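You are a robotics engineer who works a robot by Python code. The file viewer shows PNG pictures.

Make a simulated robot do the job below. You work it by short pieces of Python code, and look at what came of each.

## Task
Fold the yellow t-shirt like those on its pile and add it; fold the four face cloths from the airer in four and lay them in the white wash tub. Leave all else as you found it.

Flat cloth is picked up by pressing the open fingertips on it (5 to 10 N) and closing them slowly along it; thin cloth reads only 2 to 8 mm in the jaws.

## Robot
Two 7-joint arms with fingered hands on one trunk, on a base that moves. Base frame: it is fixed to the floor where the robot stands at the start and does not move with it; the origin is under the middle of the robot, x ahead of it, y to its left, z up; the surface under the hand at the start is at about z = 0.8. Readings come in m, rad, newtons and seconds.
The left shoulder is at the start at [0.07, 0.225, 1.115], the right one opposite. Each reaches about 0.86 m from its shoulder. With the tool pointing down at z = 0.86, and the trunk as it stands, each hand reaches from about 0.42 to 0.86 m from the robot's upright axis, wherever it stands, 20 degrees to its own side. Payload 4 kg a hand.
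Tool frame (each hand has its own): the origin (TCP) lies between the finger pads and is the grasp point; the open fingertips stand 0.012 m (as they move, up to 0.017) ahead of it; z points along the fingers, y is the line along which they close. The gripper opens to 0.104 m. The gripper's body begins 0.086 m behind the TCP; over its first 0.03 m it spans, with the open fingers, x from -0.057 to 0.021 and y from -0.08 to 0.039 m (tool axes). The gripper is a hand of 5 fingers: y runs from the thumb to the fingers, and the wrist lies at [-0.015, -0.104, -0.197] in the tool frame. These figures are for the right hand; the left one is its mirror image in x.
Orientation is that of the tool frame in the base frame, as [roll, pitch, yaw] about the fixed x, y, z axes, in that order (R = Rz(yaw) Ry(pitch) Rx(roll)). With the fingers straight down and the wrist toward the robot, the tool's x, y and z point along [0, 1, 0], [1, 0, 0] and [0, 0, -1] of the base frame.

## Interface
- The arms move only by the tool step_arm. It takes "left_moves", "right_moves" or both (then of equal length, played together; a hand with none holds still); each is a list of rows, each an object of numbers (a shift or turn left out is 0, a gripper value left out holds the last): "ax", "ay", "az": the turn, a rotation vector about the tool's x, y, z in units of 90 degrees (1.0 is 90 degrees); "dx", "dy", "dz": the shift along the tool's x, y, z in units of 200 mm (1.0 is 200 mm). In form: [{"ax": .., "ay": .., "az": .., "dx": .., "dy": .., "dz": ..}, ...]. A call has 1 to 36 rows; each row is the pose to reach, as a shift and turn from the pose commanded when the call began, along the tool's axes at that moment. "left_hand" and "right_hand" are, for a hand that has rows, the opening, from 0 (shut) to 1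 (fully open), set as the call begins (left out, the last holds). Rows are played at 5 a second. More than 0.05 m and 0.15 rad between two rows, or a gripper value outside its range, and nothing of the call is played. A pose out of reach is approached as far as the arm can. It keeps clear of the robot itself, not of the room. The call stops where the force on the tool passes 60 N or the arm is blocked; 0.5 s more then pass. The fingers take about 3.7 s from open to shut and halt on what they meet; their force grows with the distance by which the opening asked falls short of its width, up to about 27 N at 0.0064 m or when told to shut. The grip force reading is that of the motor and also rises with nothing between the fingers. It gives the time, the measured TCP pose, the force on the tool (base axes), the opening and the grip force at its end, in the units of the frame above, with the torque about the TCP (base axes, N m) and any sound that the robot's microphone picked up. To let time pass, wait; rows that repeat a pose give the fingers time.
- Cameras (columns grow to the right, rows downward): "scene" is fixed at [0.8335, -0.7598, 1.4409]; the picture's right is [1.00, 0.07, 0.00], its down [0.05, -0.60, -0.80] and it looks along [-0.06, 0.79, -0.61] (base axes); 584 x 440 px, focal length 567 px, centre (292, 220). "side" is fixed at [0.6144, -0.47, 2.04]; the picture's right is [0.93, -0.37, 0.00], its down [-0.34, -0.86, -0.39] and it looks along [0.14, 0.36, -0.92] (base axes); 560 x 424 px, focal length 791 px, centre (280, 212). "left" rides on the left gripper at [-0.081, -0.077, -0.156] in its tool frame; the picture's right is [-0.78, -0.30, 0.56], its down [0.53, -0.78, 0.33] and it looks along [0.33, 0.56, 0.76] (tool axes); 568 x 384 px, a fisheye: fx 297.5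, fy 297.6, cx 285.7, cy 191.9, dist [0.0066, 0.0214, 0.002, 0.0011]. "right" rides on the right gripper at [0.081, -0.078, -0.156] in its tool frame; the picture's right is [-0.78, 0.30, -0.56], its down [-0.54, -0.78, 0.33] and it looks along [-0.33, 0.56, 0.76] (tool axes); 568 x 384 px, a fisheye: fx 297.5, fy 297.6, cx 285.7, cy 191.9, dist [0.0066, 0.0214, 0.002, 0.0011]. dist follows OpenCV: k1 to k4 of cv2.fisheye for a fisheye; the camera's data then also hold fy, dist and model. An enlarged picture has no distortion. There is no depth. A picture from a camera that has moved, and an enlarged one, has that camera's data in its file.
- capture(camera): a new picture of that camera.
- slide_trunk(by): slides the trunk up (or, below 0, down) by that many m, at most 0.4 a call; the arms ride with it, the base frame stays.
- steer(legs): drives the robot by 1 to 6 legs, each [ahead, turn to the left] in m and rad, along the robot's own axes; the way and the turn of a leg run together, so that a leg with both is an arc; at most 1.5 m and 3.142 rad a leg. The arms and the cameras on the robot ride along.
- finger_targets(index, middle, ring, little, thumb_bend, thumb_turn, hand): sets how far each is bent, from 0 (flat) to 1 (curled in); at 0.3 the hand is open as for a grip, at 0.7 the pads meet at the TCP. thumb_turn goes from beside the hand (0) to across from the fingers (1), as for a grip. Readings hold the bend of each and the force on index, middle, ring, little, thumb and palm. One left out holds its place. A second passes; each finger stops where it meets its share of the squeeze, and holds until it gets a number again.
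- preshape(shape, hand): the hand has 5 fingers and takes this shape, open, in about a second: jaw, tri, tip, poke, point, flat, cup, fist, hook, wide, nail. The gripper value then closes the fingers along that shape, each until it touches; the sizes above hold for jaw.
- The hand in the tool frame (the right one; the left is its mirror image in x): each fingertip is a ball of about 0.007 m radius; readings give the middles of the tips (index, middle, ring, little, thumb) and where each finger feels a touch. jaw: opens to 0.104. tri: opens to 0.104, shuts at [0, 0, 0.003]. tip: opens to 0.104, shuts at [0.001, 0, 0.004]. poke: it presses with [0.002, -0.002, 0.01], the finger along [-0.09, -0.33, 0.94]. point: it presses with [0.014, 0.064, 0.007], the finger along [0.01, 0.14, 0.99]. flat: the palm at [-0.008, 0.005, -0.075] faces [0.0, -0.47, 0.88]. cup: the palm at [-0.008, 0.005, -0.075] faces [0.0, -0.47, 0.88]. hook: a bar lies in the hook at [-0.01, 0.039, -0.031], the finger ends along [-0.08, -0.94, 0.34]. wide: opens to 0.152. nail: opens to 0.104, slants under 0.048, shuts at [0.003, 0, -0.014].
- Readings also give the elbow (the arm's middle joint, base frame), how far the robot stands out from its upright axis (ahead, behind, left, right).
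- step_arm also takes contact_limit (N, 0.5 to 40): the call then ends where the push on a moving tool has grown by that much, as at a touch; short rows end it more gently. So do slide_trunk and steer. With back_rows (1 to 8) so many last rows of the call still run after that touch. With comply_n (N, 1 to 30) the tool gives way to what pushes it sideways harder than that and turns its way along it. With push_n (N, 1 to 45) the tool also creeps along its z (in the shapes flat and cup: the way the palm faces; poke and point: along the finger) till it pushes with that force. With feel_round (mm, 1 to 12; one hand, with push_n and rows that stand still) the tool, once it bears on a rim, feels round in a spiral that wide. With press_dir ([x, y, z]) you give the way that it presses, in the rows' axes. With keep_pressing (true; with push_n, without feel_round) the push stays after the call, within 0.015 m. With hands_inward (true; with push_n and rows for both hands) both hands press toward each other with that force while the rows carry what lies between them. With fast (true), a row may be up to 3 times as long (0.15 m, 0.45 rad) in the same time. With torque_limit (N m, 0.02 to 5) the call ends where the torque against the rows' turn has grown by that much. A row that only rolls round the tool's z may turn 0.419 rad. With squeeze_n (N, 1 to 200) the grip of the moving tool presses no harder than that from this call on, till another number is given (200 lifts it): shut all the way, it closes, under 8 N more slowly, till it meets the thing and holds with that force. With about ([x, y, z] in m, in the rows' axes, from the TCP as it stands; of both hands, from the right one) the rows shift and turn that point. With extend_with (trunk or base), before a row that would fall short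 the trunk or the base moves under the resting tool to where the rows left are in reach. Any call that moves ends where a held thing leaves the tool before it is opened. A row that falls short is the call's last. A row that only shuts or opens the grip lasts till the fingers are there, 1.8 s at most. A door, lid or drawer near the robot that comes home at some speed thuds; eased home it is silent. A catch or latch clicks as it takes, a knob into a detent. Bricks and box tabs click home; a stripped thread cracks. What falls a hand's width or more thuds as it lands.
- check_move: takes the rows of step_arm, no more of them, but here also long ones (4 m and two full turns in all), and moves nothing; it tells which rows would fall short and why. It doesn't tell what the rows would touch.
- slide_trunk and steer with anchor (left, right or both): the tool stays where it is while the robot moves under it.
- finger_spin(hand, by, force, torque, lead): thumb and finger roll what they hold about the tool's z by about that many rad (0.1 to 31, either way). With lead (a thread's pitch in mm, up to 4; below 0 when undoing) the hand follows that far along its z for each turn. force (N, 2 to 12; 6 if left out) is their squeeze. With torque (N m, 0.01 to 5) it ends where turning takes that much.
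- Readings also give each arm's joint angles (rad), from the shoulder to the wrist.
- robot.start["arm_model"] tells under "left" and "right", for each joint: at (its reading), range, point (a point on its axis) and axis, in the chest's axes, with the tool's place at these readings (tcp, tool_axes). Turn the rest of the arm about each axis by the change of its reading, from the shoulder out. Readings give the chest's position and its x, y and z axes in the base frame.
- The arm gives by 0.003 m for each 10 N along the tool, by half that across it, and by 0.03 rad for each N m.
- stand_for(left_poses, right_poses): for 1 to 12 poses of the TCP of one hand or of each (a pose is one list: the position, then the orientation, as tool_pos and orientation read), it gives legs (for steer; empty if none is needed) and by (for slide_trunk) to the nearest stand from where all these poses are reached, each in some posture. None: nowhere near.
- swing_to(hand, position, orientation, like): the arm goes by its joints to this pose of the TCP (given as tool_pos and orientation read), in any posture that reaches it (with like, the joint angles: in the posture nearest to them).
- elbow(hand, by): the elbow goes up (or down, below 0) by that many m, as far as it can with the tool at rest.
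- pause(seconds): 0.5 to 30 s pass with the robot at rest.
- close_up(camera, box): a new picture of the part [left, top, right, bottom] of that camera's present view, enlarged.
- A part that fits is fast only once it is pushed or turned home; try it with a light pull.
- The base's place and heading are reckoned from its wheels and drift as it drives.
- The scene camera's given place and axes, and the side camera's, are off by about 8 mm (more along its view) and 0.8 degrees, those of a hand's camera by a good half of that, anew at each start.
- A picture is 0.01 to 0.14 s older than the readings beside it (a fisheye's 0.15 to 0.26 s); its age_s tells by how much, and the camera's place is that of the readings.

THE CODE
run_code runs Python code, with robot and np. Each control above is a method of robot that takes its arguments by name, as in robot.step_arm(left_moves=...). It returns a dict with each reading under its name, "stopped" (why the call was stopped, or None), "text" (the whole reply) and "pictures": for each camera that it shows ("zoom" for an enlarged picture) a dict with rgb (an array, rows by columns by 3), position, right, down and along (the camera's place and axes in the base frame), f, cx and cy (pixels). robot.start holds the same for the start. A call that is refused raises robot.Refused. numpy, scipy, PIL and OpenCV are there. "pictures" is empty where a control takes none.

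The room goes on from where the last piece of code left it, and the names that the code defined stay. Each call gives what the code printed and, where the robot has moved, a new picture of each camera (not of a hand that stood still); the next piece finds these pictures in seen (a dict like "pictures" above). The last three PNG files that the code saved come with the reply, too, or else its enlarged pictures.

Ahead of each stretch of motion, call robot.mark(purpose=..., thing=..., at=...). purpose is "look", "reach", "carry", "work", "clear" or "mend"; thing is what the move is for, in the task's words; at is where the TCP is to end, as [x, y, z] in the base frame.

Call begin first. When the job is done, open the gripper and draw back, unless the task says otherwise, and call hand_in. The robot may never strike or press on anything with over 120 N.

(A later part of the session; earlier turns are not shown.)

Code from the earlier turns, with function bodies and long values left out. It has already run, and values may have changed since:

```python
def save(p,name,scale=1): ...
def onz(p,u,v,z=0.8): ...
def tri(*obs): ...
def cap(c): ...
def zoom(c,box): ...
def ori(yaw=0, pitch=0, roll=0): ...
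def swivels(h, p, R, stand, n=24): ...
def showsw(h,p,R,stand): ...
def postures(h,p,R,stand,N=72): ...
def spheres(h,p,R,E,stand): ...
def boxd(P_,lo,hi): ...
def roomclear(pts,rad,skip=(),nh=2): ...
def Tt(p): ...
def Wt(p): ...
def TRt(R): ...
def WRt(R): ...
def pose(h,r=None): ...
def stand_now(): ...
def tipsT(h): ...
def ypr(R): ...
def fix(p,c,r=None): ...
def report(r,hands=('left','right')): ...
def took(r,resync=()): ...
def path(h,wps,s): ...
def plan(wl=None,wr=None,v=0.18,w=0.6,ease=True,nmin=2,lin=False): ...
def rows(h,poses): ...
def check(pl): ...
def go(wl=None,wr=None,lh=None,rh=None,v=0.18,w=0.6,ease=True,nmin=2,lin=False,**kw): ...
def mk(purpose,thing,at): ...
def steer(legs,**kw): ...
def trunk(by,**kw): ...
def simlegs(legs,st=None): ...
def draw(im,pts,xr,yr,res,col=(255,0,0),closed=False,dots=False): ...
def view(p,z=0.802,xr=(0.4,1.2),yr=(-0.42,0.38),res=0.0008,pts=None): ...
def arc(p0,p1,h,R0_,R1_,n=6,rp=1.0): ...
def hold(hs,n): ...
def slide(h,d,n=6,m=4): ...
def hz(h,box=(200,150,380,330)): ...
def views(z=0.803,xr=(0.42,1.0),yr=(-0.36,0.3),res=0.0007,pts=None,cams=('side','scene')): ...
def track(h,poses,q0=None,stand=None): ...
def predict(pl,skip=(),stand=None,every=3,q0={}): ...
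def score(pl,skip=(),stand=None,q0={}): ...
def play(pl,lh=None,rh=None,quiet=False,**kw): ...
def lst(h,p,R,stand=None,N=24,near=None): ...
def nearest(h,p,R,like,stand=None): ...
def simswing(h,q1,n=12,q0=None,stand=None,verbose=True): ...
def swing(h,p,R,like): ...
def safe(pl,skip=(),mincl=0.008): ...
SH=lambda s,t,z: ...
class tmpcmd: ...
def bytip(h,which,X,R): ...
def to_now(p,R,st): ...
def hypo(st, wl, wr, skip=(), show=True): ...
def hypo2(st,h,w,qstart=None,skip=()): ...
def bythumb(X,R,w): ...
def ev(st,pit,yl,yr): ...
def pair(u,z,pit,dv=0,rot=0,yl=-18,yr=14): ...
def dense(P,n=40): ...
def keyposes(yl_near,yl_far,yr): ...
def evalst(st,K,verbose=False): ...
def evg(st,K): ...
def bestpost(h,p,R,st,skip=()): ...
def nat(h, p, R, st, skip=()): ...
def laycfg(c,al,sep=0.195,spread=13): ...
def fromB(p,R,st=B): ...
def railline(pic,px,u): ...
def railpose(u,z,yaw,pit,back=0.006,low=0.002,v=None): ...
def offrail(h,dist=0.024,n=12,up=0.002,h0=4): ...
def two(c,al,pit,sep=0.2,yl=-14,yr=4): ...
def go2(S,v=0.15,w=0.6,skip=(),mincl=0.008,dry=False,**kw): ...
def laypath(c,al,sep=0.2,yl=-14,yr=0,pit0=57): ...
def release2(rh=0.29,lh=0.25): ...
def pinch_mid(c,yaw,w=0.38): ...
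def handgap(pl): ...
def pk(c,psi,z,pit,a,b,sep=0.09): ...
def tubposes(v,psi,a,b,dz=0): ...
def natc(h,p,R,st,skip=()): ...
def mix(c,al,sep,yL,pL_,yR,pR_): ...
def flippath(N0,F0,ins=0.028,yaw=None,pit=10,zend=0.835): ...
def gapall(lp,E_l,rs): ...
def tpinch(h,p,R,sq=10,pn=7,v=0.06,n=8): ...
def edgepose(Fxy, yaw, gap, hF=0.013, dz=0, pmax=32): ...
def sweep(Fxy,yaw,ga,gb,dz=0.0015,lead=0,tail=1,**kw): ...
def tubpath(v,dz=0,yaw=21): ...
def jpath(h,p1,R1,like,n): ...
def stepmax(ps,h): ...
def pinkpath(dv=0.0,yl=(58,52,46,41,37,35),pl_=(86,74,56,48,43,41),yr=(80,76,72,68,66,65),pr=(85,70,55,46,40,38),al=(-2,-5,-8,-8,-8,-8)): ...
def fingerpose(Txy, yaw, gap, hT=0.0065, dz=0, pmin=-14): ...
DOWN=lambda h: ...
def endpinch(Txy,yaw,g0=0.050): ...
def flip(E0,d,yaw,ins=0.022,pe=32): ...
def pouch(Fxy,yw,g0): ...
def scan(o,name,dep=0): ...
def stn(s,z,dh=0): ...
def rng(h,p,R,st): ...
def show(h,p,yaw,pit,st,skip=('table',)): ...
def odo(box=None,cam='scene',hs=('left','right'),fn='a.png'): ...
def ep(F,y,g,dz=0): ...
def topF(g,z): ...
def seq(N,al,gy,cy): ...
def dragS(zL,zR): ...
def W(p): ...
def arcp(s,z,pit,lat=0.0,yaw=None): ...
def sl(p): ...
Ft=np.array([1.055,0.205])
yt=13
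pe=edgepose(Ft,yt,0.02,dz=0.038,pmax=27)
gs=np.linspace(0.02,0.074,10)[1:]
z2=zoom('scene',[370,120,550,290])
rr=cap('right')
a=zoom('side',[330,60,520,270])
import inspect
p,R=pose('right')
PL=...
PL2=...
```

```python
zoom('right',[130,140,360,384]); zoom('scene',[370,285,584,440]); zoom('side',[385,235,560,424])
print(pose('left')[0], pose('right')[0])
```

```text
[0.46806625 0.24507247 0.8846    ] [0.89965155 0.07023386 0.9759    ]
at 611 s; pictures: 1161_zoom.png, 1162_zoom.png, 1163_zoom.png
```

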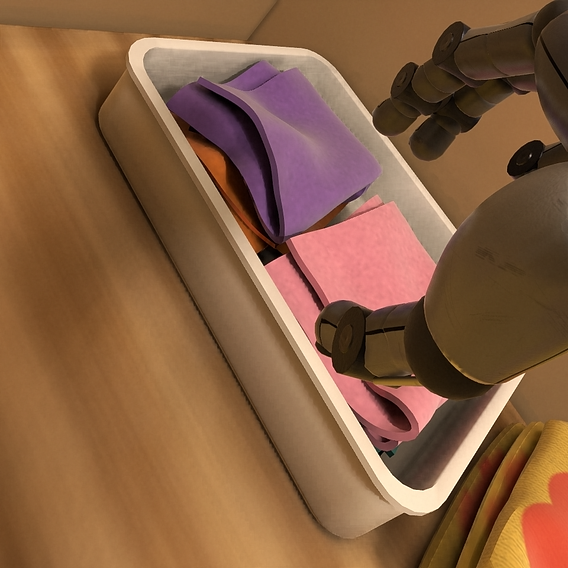

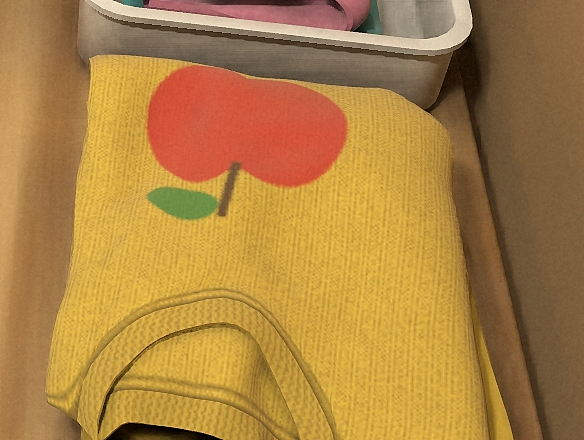

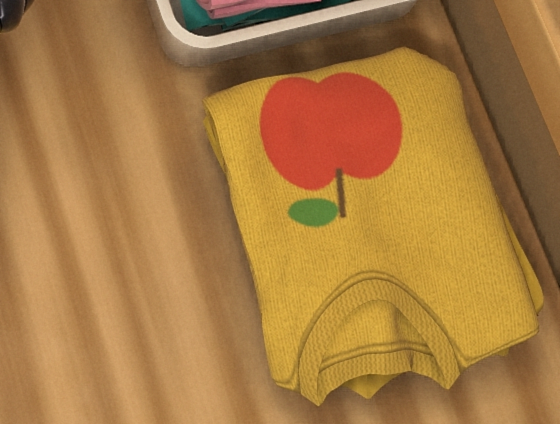

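```python
z1=zoom('right',[160,155,290,275]); z2=zoom('scene',[405,170,520,250]); z3=zoom('side',[350,75,470,190])
print(type(z1))
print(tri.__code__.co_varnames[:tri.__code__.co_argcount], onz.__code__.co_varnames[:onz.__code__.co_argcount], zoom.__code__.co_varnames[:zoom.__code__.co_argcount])
```

```text
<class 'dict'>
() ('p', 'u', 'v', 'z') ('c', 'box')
at 611 s; pictures: 1164_zoom.png, 1165_zoom.png, 1166_zoom.png
```

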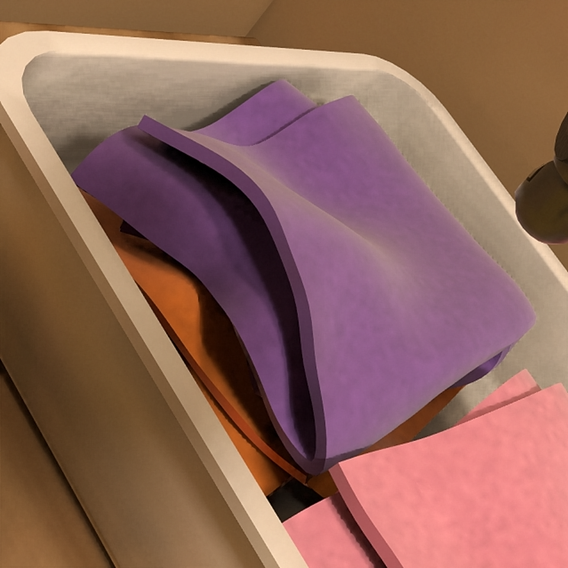

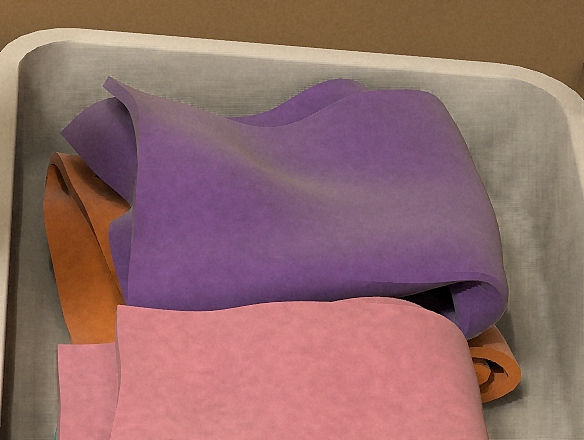

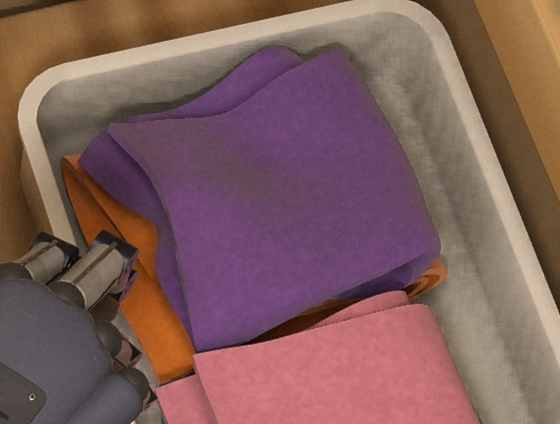

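```python
def ray_(z,x,y):
    d=np.array(z['right'])*(x-z['cx'])/z['f']+np.array(z['down'])*(y-z['cy'])/z['f']+np.array(z['along'])
    return np.array(z['position']),d/np.linalg.norm(d)
def tri_(obs):
    A=np.zeros((3,3));b=np.zeros(3)
    for z,x,y in obs:
        o,d=ray_(z,x,y);M=np.eye(3)-np.outer(d,d);A+=M;b+=M@o
    X=np.linalg.solve(A,b)
    return X.round(3),[round(float(np.linalg.norm(np.cross(X-ray_(*q)[0],ray_(*q)[1]))),4) for q in obs]
print(z1['rgb'].shape,z2['rgb'].shape,z3['rgb'].shape)
print('top corner',tri_([(z1,145,118),(z2,108,78),(z3,110,124)]))
print('2nd corner',tri_([(z1,73,178),(z2,62,132),(z3,78,162)]))
print('far left',tri_([(z1,353,97),(z2,435,95),(z3,335,45)]))
print('far right',tri_([(z1,535,322),(z2,500,285),(z3,440,250)]))
print('near right',tri_([(z1,318,468),(z3,197,352)]))
print('rim',tri_([(z1,15,42),(z2,15,45),(z3,30,85)]))
```

```text
(568, 568, 3) (440, 584, 3) (424, 560, 3)
top corner (array([0.989, 0.232, 0.865]), [0.0002, 0.0005, 0.0003])
2nd corner (array([0.975, 0.229, 0.842]), [0.0001, 0.0007, 0.0007])
far left (array([1.107, 0.249, 0.857]), [0.0009, 0.0007, 0.0005])
far right (array([1.116, 0.135, 0.857]), [0.001, 0.0013, 0.0015])
near right (array([0.998, 0.12 , 0.84 ]), [0.0003, 0.0003])
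rim (array([0.959, 0.26 , 0.863]), [0.0029, 0.0044, 0.0019])
at 611 s; pictures: none, as the robot has not moved
```

Request:
hand_in()

```text
Handed in.
```

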